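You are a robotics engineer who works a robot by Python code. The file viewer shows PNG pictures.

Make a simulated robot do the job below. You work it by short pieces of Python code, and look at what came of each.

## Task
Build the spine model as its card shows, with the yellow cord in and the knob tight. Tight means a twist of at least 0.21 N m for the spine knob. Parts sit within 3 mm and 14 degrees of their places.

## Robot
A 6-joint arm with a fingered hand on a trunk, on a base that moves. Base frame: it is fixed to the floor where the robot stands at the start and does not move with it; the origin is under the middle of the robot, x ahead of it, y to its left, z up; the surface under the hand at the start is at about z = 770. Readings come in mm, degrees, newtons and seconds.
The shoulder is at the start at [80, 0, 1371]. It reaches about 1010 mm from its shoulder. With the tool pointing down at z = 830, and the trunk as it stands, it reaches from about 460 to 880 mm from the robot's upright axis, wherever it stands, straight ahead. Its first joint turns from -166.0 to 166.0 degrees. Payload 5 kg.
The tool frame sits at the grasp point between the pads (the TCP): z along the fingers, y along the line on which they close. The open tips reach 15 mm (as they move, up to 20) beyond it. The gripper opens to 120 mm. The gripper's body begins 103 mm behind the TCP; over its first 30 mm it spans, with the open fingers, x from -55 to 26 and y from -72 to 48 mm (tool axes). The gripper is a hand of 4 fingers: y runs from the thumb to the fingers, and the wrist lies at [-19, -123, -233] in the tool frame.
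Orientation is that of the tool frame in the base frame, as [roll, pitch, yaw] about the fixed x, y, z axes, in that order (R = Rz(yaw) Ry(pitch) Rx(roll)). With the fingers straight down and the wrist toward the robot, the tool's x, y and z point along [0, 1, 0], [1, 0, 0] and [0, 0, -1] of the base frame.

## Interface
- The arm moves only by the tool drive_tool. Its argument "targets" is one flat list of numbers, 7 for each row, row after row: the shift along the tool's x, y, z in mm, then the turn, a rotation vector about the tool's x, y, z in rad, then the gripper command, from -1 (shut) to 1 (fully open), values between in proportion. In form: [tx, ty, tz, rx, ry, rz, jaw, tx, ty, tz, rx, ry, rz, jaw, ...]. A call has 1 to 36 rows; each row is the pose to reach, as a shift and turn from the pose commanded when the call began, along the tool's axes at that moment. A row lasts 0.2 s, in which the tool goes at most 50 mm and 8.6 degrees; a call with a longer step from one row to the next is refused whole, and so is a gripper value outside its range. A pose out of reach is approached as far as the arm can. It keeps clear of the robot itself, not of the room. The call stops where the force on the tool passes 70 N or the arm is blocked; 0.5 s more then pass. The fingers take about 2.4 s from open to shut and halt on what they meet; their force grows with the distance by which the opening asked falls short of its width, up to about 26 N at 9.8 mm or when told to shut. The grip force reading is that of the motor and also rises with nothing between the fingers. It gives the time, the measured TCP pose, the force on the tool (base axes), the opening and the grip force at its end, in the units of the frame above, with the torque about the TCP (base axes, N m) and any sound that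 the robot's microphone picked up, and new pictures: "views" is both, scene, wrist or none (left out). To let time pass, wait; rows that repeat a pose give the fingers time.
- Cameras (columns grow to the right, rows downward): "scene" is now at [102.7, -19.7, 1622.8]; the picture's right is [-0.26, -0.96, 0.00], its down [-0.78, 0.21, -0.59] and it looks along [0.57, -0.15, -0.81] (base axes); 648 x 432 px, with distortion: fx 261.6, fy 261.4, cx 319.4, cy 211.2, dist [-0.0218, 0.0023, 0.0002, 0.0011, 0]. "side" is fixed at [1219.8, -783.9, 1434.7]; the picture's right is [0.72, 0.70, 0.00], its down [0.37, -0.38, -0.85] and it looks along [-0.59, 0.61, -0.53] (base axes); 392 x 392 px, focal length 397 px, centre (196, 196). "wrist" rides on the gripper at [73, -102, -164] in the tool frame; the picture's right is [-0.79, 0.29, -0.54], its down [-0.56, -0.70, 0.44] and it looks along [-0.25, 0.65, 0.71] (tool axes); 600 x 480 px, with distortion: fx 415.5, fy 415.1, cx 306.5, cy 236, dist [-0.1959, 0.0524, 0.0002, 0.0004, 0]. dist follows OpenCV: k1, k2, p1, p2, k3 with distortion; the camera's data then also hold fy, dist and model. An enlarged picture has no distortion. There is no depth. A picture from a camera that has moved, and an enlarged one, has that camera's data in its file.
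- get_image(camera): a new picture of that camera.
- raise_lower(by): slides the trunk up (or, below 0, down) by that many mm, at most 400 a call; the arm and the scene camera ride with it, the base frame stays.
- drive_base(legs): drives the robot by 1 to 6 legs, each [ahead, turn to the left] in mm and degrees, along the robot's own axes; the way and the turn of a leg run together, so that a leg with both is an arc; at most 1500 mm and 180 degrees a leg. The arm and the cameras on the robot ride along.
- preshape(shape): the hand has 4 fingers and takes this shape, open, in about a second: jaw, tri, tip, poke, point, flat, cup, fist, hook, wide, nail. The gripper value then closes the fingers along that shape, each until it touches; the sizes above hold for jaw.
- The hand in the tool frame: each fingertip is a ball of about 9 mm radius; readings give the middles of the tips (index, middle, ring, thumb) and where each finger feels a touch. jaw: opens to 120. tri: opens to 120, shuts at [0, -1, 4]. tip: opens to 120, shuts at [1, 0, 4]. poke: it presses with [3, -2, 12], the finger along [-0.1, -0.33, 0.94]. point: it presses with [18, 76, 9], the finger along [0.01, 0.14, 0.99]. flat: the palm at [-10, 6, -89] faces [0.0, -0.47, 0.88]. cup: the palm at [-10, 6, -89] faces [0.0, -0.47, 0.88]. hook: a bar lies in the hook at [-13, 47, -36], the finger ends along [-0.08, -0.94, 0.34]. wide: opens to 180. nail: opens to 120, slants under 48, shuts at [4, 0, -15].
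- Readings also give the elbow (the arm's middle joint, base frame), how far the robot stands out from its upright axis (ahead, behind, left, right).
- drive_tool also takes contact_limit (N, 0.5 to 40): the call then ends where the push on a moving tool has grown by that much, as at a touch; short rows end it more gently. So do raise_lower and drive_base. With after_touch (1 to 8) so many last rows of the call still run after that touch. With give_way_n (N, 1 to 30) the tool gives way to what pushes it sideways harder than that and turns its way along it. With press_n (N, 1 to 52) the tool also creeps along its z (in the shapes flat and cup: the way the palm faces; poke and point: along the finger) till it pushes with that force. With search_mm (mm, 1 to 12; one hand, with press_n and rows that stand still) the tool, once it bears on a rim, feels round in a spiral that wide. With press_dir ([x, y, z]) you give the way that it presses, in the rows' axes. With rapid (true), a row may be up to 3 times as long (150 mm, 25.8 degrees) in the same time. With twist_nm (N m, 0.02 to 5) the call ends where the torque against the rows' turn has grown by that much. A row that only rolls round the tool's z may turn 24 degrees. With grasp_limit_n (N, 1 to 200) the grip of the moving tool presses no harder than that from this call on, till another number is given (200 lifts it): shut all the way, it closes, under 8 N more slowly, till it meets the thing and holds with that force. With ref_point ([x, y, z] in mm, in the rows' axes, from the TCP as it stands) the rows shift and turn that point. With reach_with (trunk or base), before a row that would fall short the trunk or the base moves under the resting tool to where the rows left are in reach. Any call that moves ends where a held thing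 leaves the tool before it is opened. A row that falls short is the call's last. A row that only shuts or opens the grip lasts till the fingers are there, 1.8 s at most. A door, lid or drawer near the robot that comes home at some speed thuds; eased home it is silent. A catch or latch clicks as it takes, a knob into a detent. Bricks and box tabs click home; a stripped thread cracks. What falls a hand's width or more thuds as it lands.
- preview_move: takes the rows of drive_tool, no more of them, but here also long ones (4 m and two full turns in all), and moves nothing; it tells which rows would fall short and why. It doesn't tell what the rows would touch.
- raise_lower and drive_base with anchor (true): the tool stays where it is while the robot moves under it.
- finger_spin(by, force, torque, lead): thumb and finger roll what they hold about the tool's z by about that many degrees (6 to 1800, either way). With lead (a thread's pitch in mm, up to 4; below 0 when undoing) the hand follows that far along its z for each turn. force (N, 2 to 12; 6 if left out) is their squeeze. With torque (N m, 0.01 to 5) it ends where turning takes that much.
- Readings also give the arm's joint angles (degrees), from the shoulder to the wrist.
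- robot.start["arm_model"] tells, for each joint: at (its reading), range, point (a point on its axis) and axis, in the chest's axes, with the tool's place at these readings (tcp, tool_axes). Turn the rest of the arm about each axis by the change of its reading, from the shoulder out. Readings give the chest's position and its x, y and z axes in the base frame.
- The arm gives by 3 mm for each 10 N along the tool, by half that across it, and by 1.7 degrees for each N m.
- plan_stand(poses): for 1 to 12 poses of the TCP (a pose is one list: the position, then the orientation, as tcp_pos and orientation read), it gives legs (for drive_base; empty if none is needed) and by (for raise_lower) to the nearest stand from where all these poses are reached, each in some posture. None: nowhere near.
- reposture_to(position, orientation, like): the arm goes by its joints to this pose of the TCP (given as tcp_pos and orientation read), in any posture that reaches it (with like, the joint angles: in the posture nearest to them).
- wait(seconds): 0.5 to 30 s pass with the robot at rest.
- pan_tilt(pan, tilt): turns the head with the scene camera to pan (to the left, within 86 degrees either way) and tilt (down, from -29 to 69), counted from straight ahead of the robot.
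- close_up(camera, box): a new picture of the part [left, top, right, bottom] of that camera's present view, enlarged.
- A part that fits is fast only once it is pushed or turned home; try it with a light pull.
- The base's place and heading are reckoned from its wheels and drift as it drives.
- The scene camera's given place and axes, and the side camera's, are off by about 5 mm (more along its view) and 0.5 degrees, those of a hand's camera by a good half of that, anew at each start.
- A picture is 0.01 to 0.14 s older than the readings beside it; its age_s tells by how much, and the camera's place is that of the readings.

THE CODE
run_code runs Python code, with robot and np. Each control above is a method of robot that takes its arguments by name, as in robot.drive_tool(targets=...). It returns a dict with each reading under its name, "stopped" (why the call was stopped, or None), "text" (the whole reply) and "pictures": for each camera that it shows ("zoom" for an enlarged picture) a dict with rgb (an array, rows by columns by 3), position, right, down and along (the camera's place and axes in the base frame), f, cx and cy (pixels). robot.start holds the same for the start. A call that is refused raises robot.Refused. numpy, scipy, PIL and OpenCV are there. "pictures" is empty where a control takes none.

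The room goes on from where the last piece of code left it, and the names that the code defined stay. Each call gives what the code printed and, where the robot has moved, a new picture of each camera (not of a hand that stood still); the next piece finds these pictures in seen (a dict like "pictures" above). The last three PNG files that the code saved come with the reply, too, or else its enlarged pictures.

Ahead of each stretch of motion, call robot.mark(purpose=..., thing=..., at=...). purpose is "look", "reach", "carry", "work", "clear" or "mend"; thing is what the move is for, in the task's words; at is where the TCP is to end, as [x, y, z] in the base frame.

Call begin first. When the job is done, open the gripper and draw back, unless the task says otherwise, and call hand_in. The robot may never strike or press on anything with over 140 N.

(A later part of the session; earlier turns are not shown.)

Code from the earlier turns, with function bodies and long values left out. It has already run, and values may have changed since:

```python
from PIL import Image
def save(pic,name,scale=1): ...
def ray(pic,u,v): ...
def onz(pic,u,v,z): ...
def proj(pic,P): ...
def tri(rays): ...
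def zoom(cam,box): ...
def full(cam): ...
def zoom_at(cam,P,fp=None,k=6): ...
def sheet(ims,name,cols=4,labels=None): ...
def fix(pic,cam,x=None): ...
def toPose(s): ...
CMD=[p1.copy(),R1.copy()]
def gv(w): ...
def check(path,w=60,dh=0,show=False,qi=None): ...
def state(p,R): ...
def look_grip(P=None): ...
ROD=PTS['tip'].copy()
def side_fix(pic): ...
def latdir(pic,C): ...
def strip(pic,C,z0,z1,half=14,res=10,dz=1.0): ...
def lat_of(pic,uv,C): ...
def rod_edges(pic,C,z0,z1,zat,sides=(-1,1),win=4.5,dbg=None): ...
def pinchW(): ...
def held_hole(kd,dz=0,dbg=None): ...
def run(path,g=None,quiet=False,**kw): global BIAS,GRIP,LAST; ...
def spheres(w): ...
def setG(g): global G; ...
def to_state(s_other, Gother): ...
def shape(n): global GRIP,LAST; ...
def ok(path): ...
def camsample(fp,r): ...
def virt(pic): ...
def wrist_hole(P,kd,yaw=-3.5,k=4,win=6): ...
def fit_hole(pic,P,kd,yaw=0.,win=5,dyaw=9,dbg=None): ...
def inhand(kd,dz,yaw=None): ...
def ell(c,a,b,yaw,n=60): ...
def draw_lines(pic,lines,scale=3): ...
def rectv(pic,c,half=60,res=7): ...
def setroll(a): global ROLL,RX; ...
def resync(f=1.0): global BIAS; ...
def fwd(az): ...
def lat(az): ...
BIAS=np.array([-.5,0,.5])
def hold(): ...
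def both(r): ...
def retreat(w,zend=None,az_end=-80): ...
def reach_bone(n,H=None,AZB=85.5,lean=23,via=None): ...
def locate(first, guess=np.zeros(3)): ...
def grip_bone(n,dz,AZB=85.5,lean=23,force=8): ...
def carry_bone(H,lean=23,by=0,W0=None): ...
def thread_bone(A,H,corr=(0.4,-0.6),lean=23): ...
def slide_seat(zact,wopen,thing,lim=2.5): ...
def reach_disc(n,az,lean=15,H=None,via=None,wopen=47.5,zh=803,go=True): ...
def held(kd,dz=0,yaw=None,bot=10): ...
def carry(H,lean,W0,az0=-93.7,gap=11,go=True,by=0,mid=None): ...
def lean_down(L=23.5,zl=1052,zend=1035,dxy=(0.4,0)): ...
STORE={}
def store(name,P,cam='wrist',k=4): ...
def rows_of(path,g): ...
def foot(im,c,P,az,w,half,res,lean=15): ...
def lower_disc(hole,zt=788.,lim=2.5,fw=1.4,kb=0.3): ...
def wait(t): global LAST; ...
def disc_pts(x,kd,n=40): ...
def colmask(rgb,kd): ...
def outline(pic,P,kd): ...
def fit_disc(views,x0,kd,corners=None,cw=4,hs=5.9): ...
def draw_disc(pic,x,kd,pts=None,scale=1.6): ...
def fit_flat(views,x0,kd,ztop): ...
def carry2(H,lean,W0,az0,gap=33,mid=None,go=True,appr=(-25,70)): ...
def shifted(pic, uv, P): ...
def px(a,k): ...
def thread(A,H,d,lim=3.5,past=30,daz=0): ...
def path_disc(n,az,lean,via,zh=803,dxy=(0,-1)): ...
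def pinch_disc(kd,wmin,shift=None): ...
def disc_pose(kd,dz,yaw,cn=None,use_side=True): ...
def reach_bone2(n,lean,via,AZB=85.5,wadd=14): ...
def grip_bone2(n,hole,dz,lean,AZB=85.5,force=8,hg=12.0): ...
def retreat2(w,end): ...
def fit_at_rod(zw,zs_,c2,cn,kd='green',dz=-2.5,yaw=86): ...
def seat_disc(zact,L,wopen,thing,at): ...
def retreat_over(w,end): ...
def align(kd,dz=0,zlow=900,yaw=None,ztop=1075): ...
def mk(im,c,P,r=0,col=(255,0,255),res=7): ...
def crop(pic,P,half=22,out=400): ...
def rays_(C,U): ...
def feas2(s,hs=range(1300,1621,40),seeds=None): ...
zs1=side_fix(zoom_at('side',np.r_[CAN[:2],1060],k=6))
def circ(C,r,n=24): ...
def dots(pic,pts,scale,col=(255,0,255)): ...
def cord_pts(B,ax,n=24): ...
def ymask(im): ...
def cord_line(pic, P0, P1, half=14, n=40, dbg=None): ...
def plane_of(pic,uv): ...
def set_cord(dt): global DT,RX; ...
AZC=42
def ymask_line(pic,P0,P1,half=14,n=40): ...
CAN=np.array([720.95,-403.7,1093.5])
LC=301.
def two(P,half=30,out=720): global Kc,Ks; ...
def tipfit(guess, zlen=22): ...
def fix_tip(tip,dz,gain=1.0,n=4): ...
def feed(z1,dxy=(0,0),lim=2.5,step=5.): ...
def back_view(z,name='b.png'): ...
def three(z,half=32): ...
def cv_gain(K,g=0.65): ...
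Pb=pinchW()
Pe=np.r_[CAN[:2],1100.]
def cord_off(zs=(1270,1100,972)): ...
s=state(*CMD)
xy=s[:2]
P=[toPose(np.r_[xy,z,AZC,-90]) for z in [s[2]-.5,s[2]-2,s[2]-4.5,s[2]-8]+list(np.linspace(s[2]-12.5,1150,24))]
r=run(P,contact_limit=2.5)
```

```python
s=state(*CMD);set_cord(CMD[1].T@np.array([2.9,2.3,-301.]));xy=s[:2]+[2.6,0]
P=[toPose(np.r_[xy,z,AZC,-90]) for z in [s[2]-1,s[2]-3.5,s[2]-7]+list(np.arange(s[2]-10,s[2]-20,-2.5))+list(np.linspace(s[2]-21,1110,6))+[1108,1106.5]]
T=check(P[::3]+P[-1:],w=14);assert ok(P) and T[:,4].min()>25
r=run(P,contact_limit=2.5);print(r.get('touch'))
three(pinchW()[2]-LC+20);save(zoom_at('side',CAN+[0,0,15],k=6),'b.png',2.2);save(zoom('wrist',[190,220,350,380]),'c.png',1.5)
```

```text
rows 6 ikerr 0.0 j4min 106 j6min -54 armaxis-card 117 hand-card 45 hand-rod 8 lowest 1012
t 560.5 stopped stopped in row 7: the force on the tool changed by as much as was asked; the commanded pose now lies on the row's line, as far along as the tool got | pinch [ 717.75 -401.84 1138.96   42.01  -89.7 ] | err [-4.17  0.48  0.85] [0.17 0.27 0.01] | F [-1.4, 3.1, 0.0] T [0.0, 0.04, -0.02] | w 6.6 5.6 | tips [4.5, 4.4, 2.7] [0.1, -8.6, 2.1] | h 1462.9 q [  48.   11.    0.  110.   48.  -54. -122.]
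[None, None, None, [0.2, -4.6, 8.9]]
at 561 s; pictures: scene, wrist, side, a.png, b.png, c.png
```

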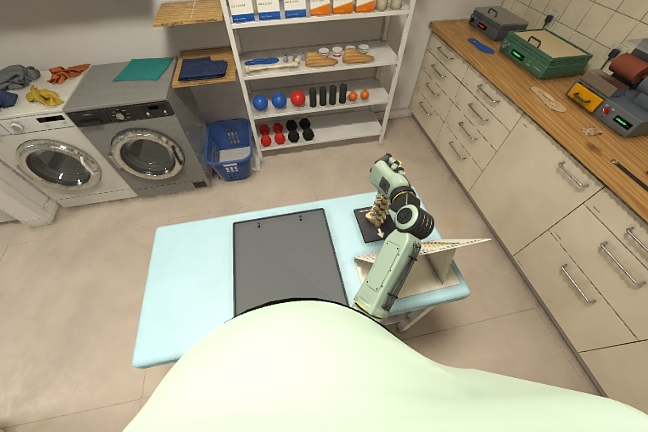

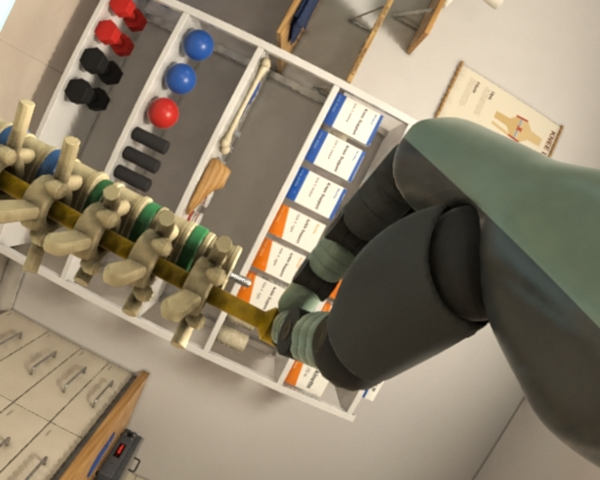

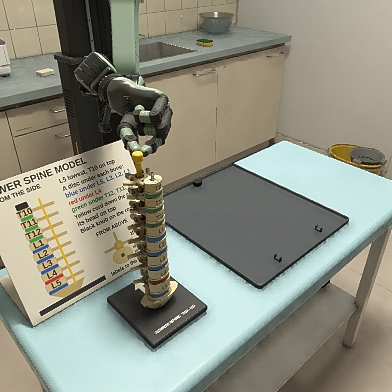

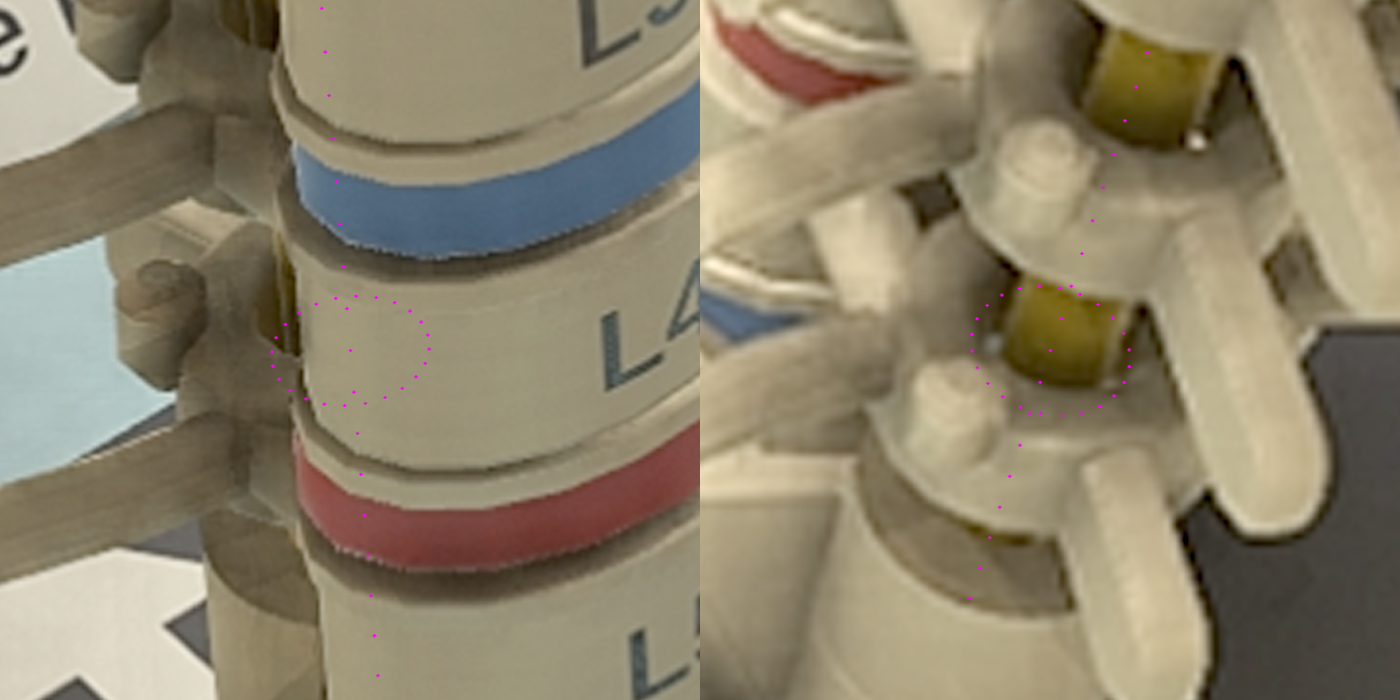

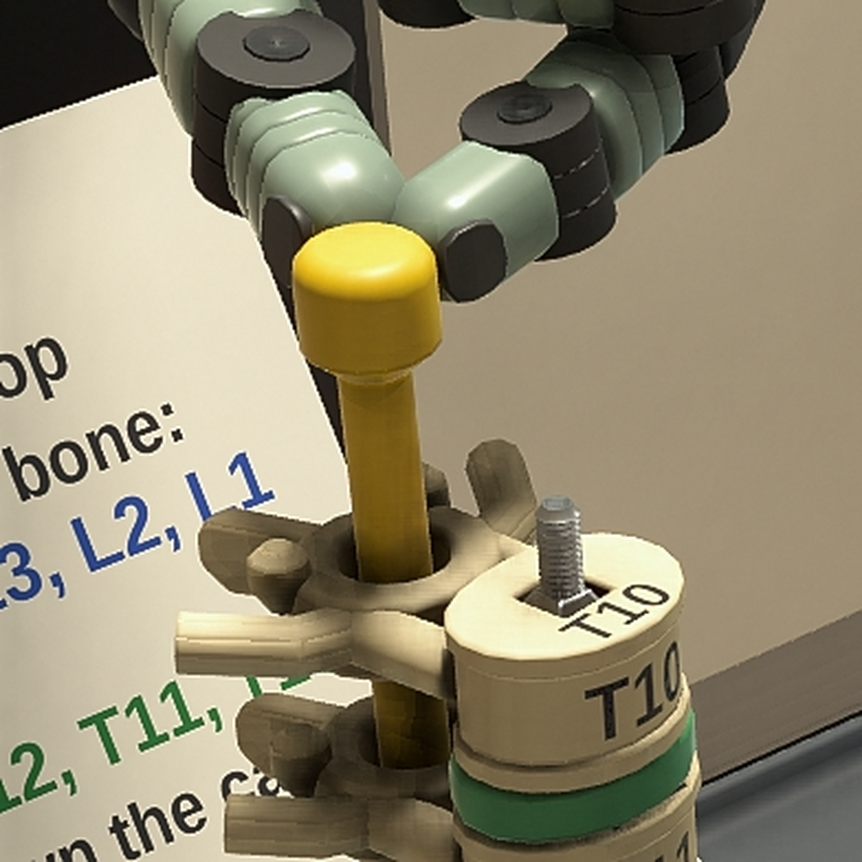

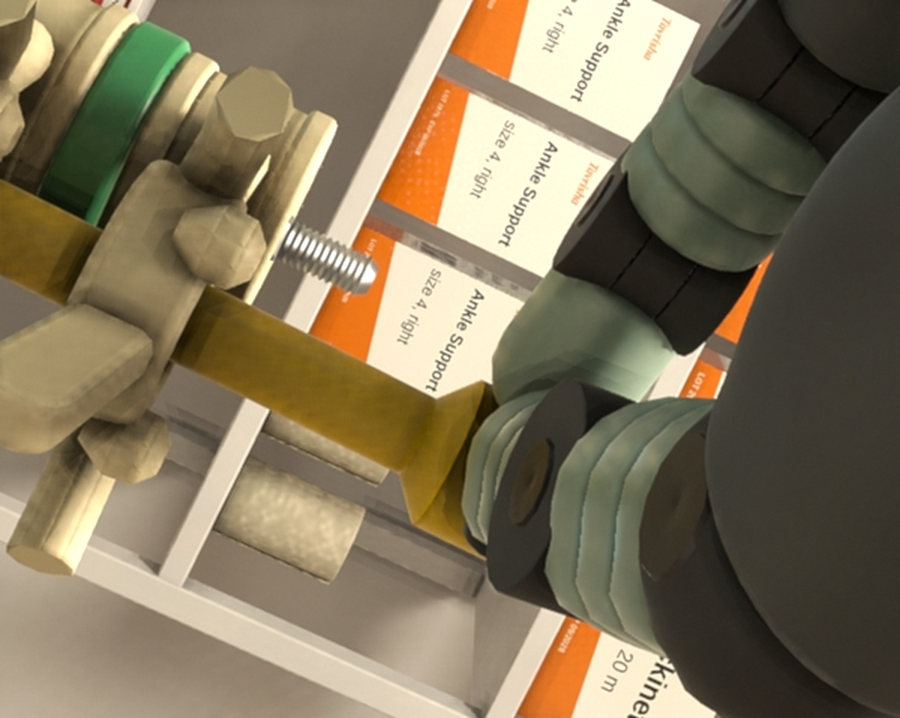

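```python
robot.mark(purpose='mend',thing='yellow cord',at=[float(CAN[0]),float(CAN[1]),1135.])
r=run(hold(),gv(30));print(r.get('touch'),r['text'][:600])
three(850.);save(zoom_at('side',CAN+[0,0,15],k=6),'b.png',2.2);save(zoom('wrist',[190,220,350,380]),'c.png',1.5)
```

```text
t 562.8 stopped None | pinch [ 719.25 -402.04 1138.96   42.01  -89.7 ] | err [-2.67  0.28  0.85] [0.17 0.27 0.01] | F [-0.5, 0.1, -0.4] T [0.02, -0.01, 0.01] | w 27.3 0.0 | tips [1.4, 22.9, 5.2] [-0.4, -26.8, 3.1] | h 1462.9 q [  48.   11.    0.  110.   48.  -54. -122.]
None time_s: 562.8
tcp_pos: [716.7, -398.2, 1140.6]
orientation: [175.9, 77.4, 128.0]
contact_force: [-0.5, 0.1, -0.4]
mean force: [-0.62, 0.27, -0.03]
ft_torque: [0.02, -0.01, 0.01]
width: 27.3
gripper_force: 0.0
shape: tip
fingertips: [[1.4, 22.9, 5.2], [-12.2, -3.9, -55.5], [-32.9, -8.3, -65.0], [-0.4, -26.8, 3.1]]
joint angles: [47.5, 10.6, 0.0, 109.7, 48.2, -53.6, -122.3]
elbow: [263.7, -85.5, 1068.7]
joints allow a turn about the tool's z of: [50.0, -100.0]
trunk travel left (down, up): [-742.0, 98.0]
robot x, y, heading: [108.5, 0.9, -0.1]
stands out: [641.0, 296.0, 338.0, 430.0]
chest posit
at 563 s; pictures: scene, wrist, side, a.png, b.png, c.png
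```

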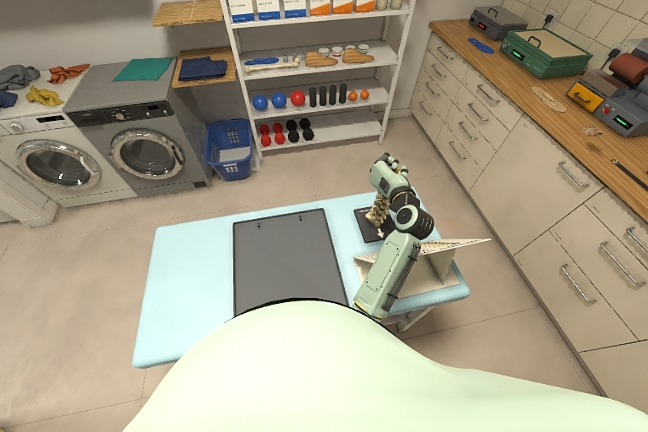

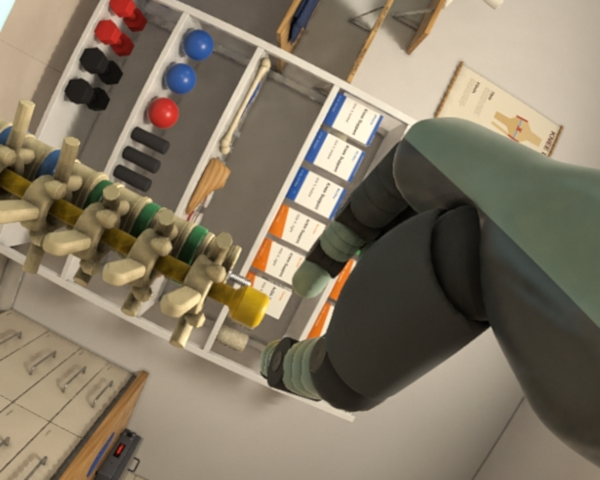

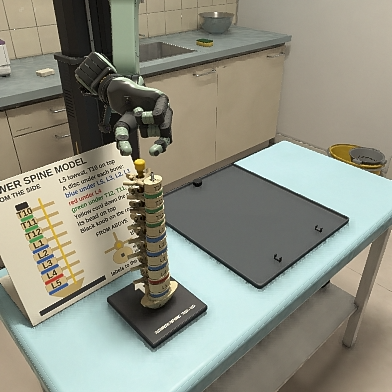

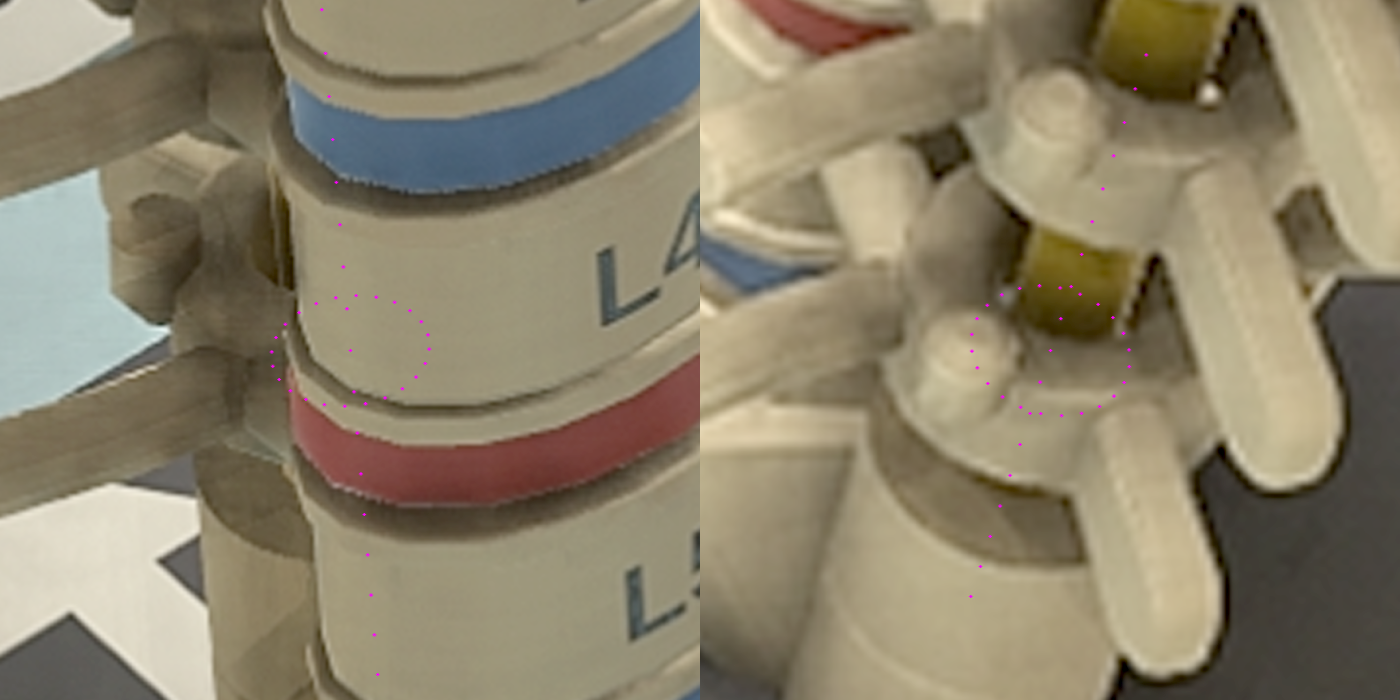

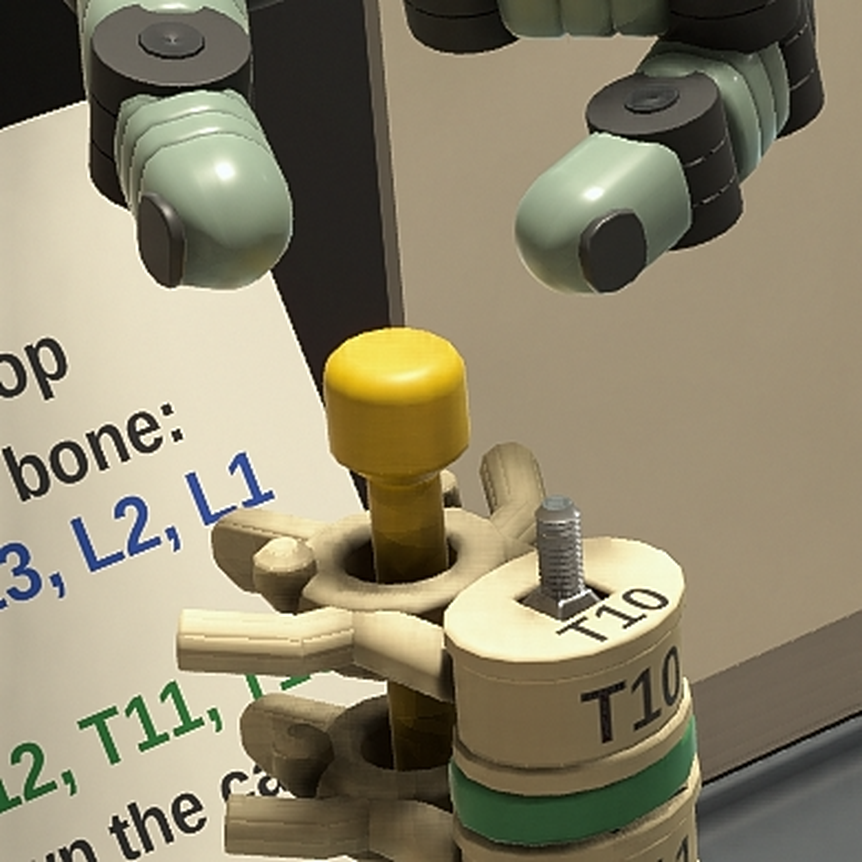

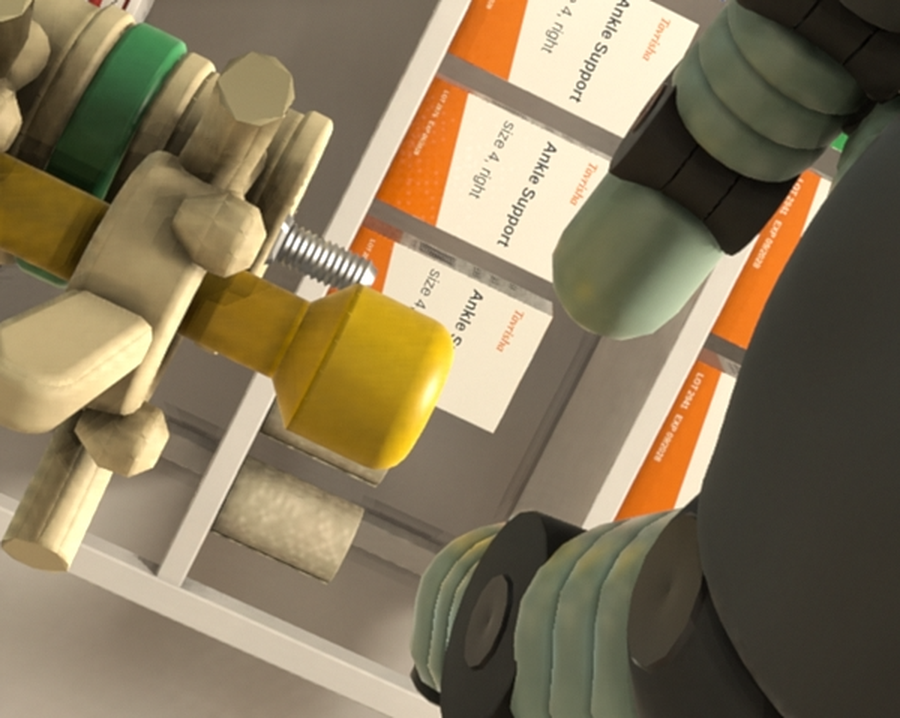

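```python
zs=side_fix(zoom('side',[5,190,105,310]));save(zs,'a.png',2.6)
zw=fix(zoom('wrist',[190,220,350,380]),'wrist');zs_=side_fix(zoom_at('side',CAN+[0,0,15],k=6))
Bp,e=tri([ray(zw,*px((325,357),1.5)),ray(zs_,*px((398,441),2.2))]);print('cone edge centre',Bp,e,'-> bead centre z',Bp[2]+6.5,'tip z',Bp[2]+6.5-299.3)
print(lat_of(zs_,px((398,441),2.2),CAN))
P=np.r_[CAN[:2],822.];two(P,40,700);pts=[np.r_[CAN[:2],z_] for z_ in (837,817,797)]+circ(np.r_[719.8,-403.5,837],11)+circ(np.r_[719.8,-403.5,817],11)
sheet([dots(cv_gain(K),pts,1) for K in (Ks,Kc)],'b.png',2)
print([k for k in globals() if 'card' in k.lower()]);import os;print(os.listdir('.')[:60])
```

```text
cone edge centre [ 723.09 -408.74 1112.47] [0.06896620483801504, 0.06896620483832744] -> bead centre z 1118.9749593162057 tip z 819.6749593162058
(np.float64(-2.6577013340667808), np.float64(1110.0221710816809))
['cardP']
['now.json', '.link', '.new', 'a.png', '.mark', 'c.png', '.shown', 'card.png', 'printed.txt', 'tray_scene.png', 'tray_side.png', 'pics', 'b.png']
at 563 s; pictures: a.png, b.png
```

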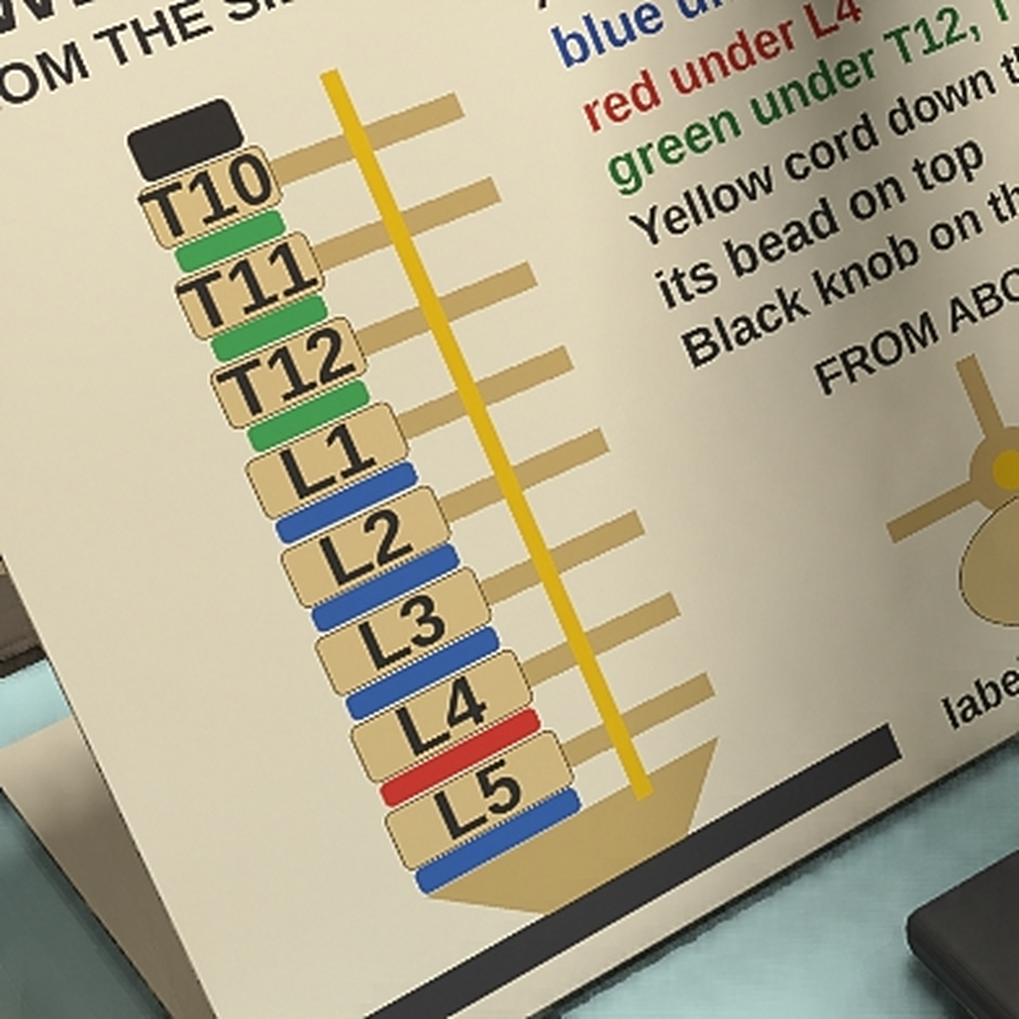

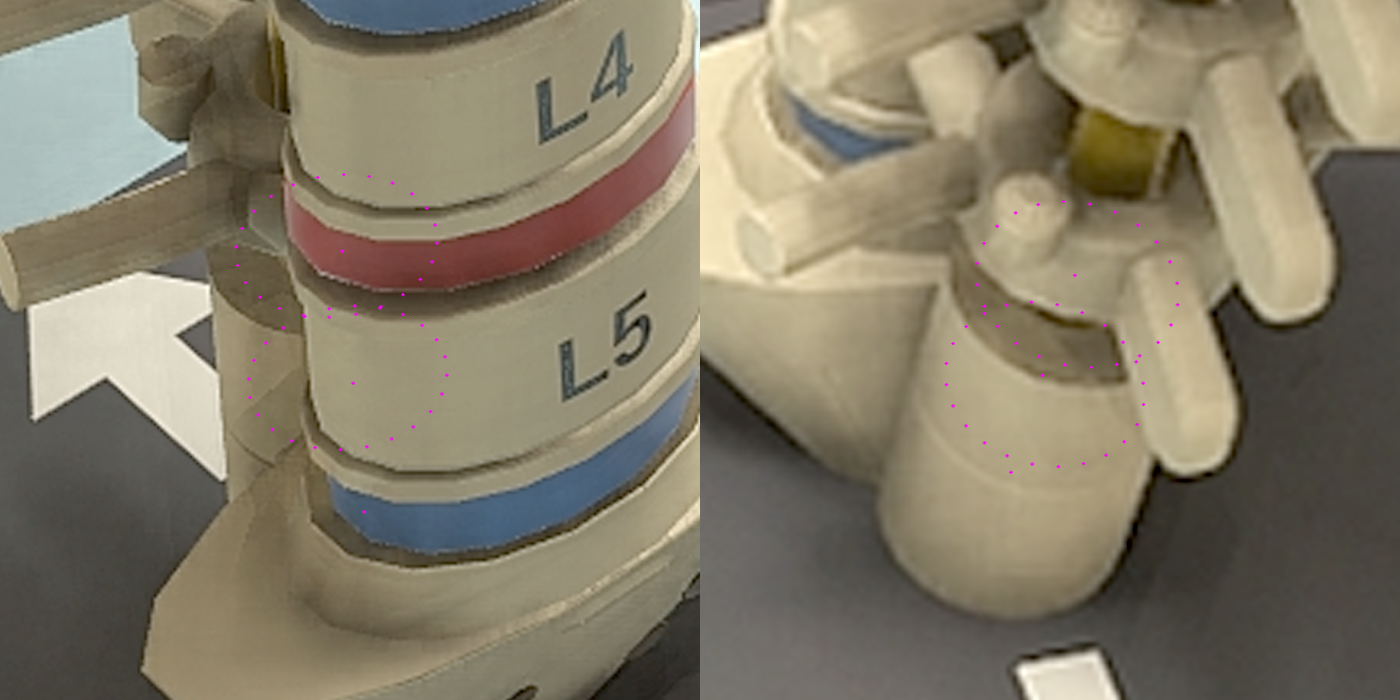

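```python
zw2=shifted(zw,px((373,276),1.5),ROD);print('wrist shift',zw2['position']-zw['position'])
print(proj(zs_,ROD)*2.2)
Bp,e=tri([ray(zw2,*px((325,357),1.5)),ray(zs_,*px((398,440),2.2))]);print(Bp,e)
zv=virt(zw);zv2=shifted(zv,px((373,276),1.5),ROD);print('virt shift',zv2['position']-zv['position'])
Bv,e=tri([ray(zv2,*px((325,357),1.5)),ray(zs_,*px((398,440),2.2))]);print(Bv,e)
up=np.array([0,0,-1.])
Image.fromarray(dots(zw2,cord_pts(Bp+[0,0,6.5],up),1.5)).save('a.png')
Image.fromarray(dots(zs_,cord_pts(Bp+[0,0,6.5],up)+circ(CAN,7),2.2)).save('b.png')
# ring centre of T10 from the side picture
print('ring',onz(zs_,*px((398,557),2.2),1093.0),lat_of(zs_,px((398,557),2.2),CAN))
print('transverse tip now',onz(zs_,*px((180,642),2.2),1088),'before',onz(zs1,*px((178,340),2.4),1088))
```

```text
wrist shift [ 0.13  0.25 -1.81]
[[554.97 502.94]]
[ 720.53 -407.18 1110.79] [0.47066147631176275, 0.4706614763116484]
virt shift [-0.14 -0.46  0.13]
[ 720.39 -407.02 1110.72] [0.41844353179159044, 0.4184435317916047]
ring [ 719.55 -407.67 1093.  ] (np.float64(-4.007184736530766), np.float64(1092.2757819236576))
transverse tip now [ 709.2  -437.29 1088.  ] before [ 705.85 -432.46 1088.  ]
at 563 s; pictures: a.png, b.png
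```

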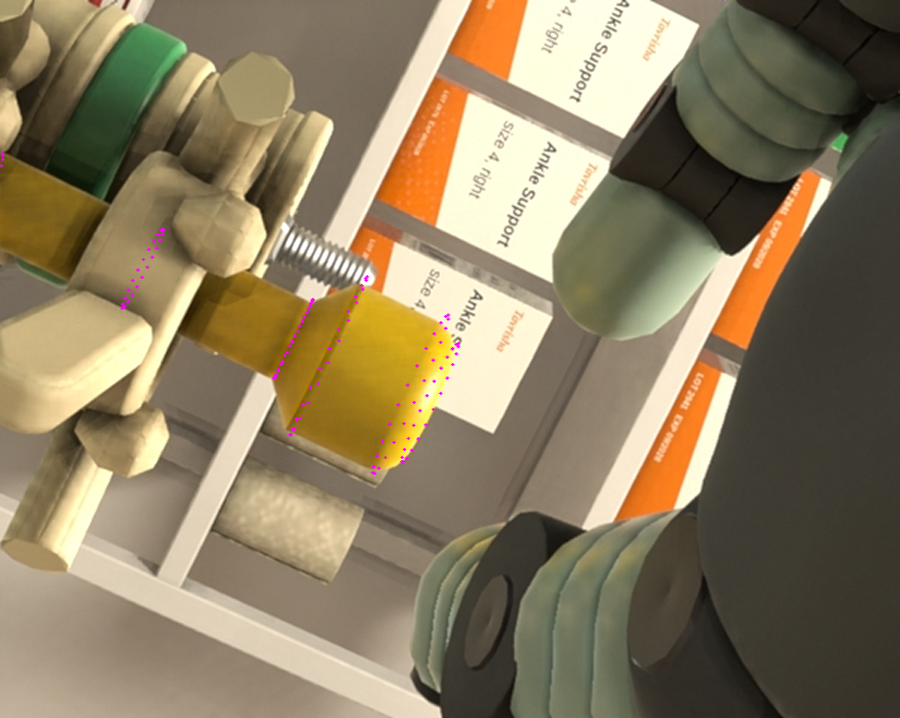

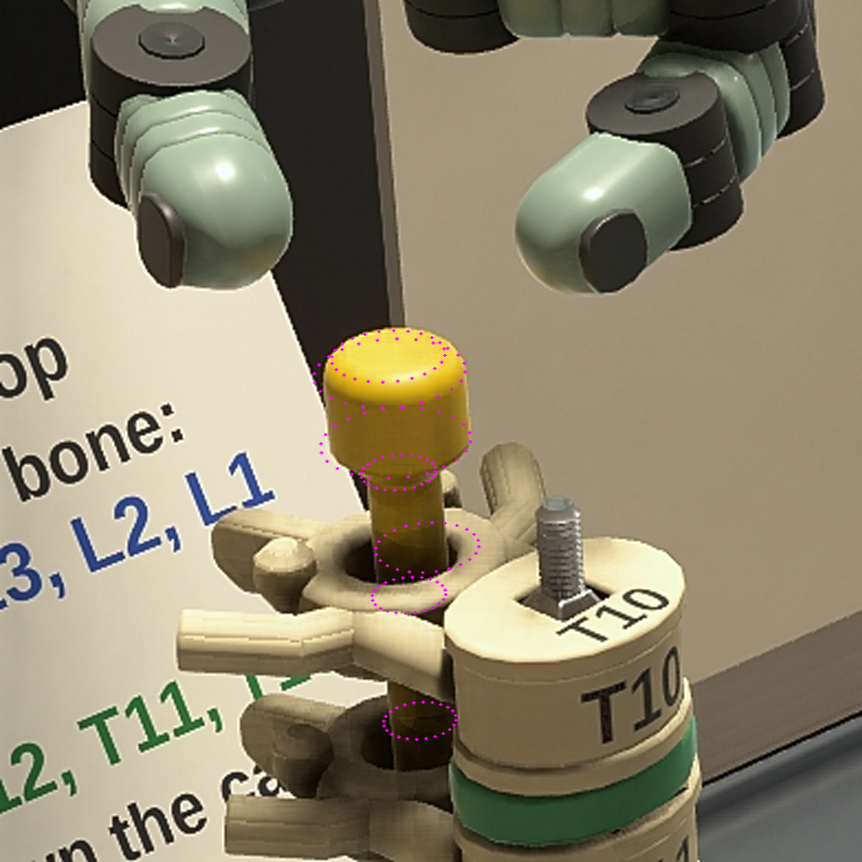

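```python
s=state(*CMD);tg=np.array([724.1,-407.8,1117.3])
r=run([toPose(np.r_[s[:2]+f_*(tg[:2]-s[:2]),z,AZC,-90]) for f_,z in ((.7,s[2]-3),(1,s[2]-8),(1,s[2]-13),(1,tg[2]+3),(1,tg[2]))],contact_limit=2.5)
assert not r['stopped']
zv=virt(zoom('wrist',[220,240,360,380]));Image.fromarray(dots(zv,cord_pts(state(*CMD)[:3],up),1.5)).save('a.png')
save(zoom_at('side',CAN+[0,0,15],k=6),'b.png',2.2)
```

```text
t 564.2 stopped None | pinch [ 722.44 -409.14 1117.27   41.91  -89.8 ] | err [-1.65 -1.34 -0.02] [ 0.09  0.21 -0.09] | F [-0.1, 1.1, -0.1] T [0.0, 0.02, 0.0] | w 27.4 0.1 | tips [1.4, 22.9, 5.2] [-0.4, -26.8, 3.1] | h 1462.9 q [  48.   11.    0.  106.   51.  -51. -126.]
at 564 s; pictures: scene, wrist, side, a.png, b.png
```

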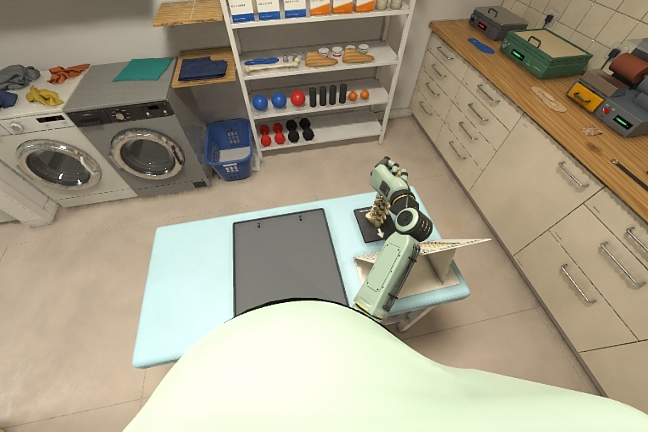

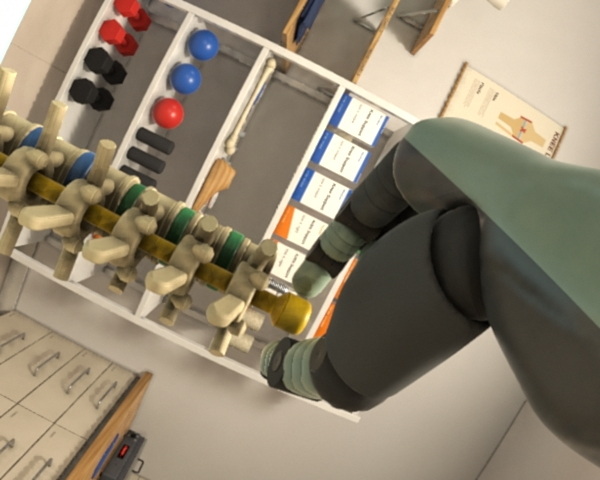

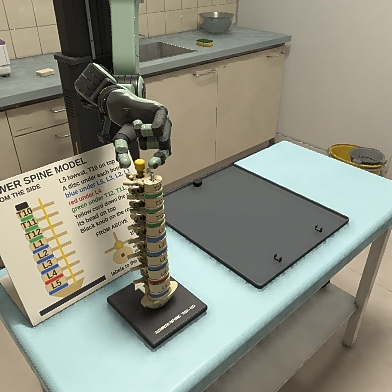

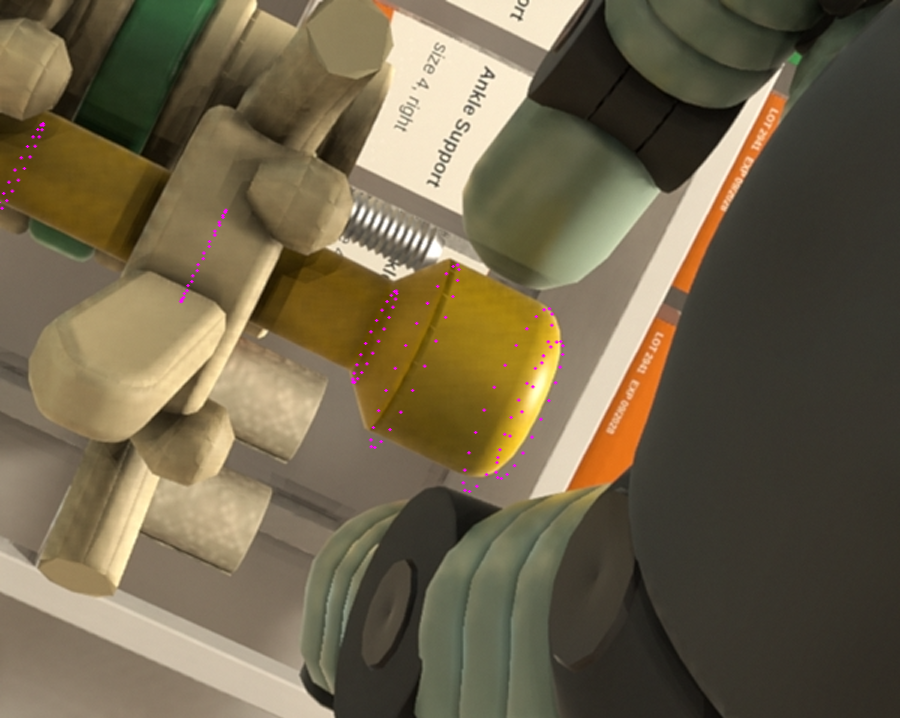

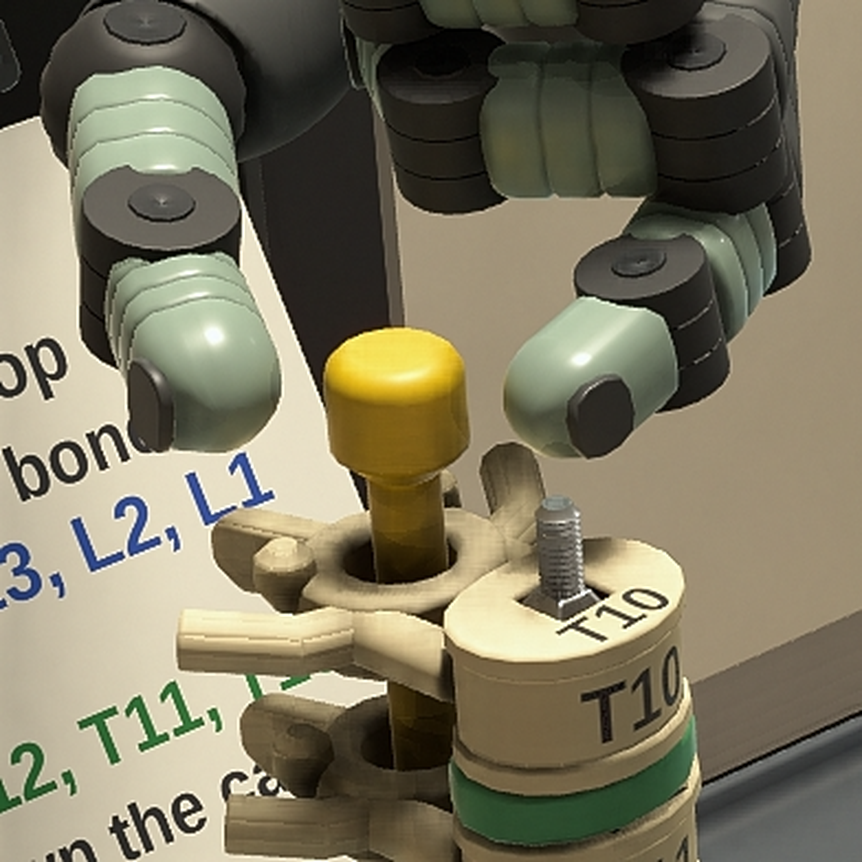

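```python
r=run(hold(),-1,grasp_limit_n=6);print(r.get('touch'));assert both(r)
s=state(*CMD)
r=run([toPose(s+[dx,dy,0,0,0]) for dx,dy in ((.1,1.5),(.2,3.2),(.3,4.4))]);print(r.get('touch'))
robot.mark(purpose='work',thing='yellow cord',at=[float(CAN[0]),float(CAN[1]),1116.])
s=state(*CMD)
r=run([toPose(s-[0,0,dz,0,0]) for dz in (1,2,3,4,5,6)],contact_limit=3);print(r.get('touch'))
zs_=side_fix(zoom_at('side',CAN+[0,0,15],k=6))
Image.fromarray(dots(zs_,cord_pts(np.r_[CAN[:2],1117.2],up)+circ(CAN,7),2.2)).save('b.png')
save(zoom('wrist',[220,240,360,380]),'a.png',1.5)
```

```text
t 565.3 stopped None | pinch [ 722.45 -409.14 1117.36   42.01  -89.7 ] | err [-1.65 -1.34  0.08] [0.17 0.27 0.01] | F [0.2, -0.7, -0.2] T [0.0, 0.01, -0.01] | w 12.1 6.1 | tips [2.4, 14.2, 4.9] [0.2, -18.6, 3.9] | h 1462.9 q [  48.   11.    0.  106.   50.  -51. -126.]
[[2.1, 6.8, 5.5], None, None, [0.4, -10.8, 3.5]]
t 566.3 stopped None | pinch [ 723.15 -406.04 1117.46   42.01  -89.7 ] | err [-1.25 -2.64  0.18] [0.17 0.27 0.01] | F [0.1, 0.4, 1.1] T [0.0, 0.0, 0.0] | w 8.9 5.6 | tips [2.1, 10.2, 5.1] [-1.0, -15.4, 2.8] | h 1462.9 q [  47.   10.    0.  107.   50.  -51. -126.]
[[3.2, 7.0, 4.4], None, None, [0.6, -10.7, 3.9]]
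t 567.4 stopped stopped in row 3: the force on the tool changed by as much as was asked; the commanded pose now lies on the row's line, as far along as the tool got | pinch [ 723.45 -403.84 1116.76   42.01  -89.7 ] | err [-0.95 -0.44  0.18] [0.17 0.27 0.01] | F [0.4, -0.2, 1.2] T [0.03, -0.01, 0.01] | w 8.2 6.1 | tips [2.1, 10.2, 5.1] [-1.0, -15.4, 2.8] | h 1462.9 q [  47.   10.    0.  107.   50.  -51. -126.]
[[2.5, 6.8, 5.5], None, None, [-0.2, -11.3, 2.1]]
at 567 s; pictures: scene, wrist, side, b.png, a.png
```

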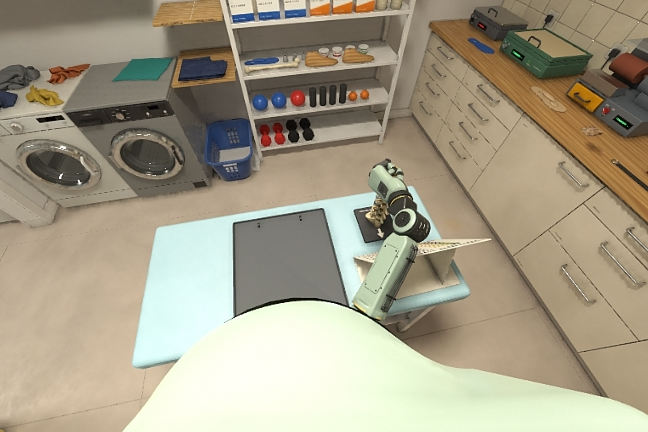

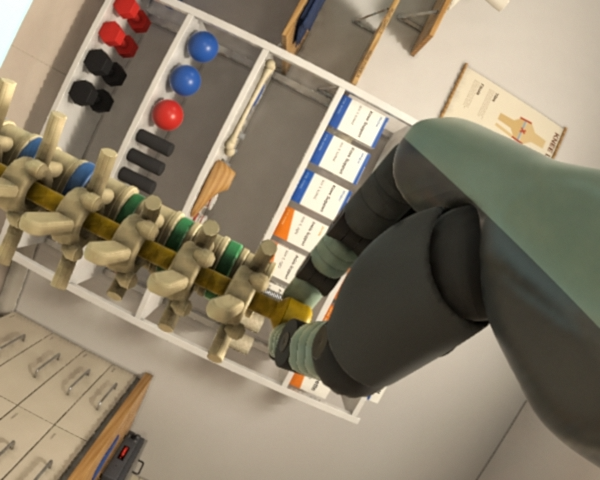

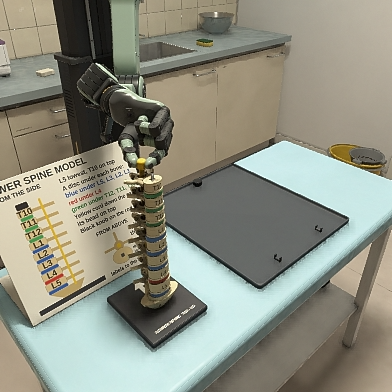

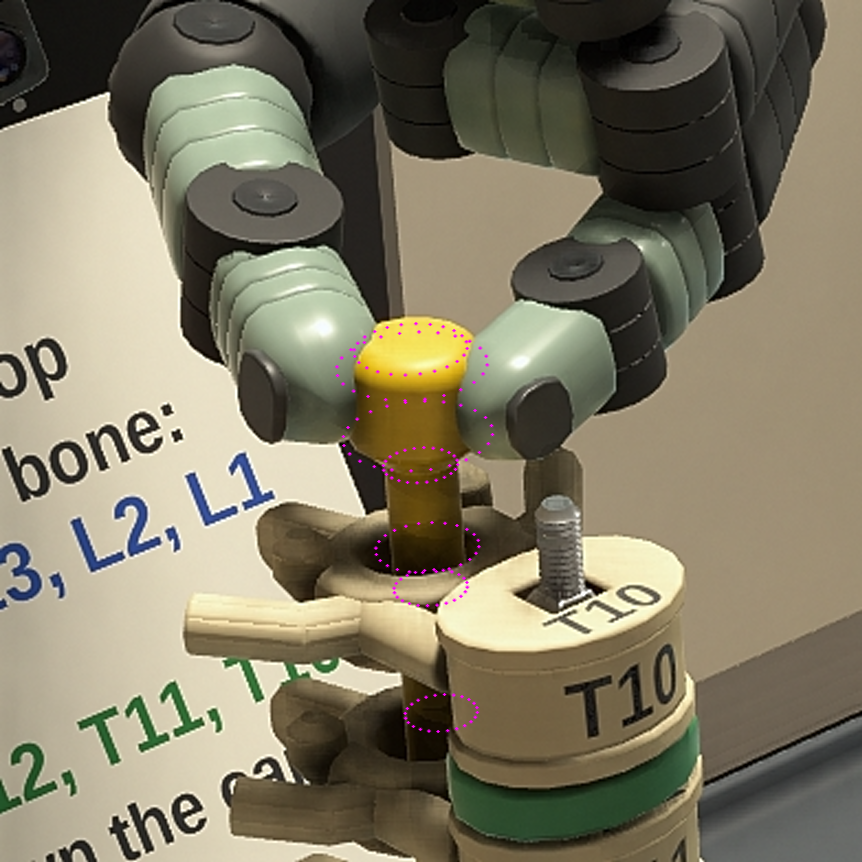

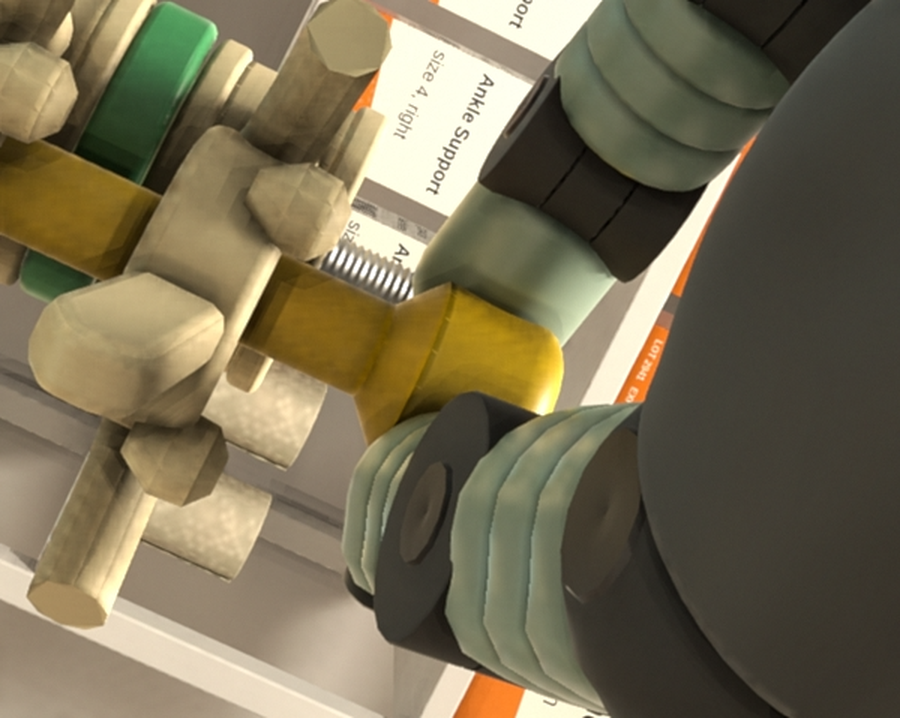

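```python
K0=np.array([448,25,793.])
store('knob_s',K0,'side',6)
nk=['knob_wB','knob_wD','knob_wG','knob_s']
CK={}
for n in nk:
    p=dict(STORE[n]);p['position']=p['position']+(STORE['shift'+n[-1]] if n[-1]!='s' else 0);CK[n]=crop(p,K0,30,600)
sheet([cv_gain(c,.7)['rgb'] for c in CK.values()],'a.png',2,list(CK))
```

```text
at 567 s; pictures: a.png
```

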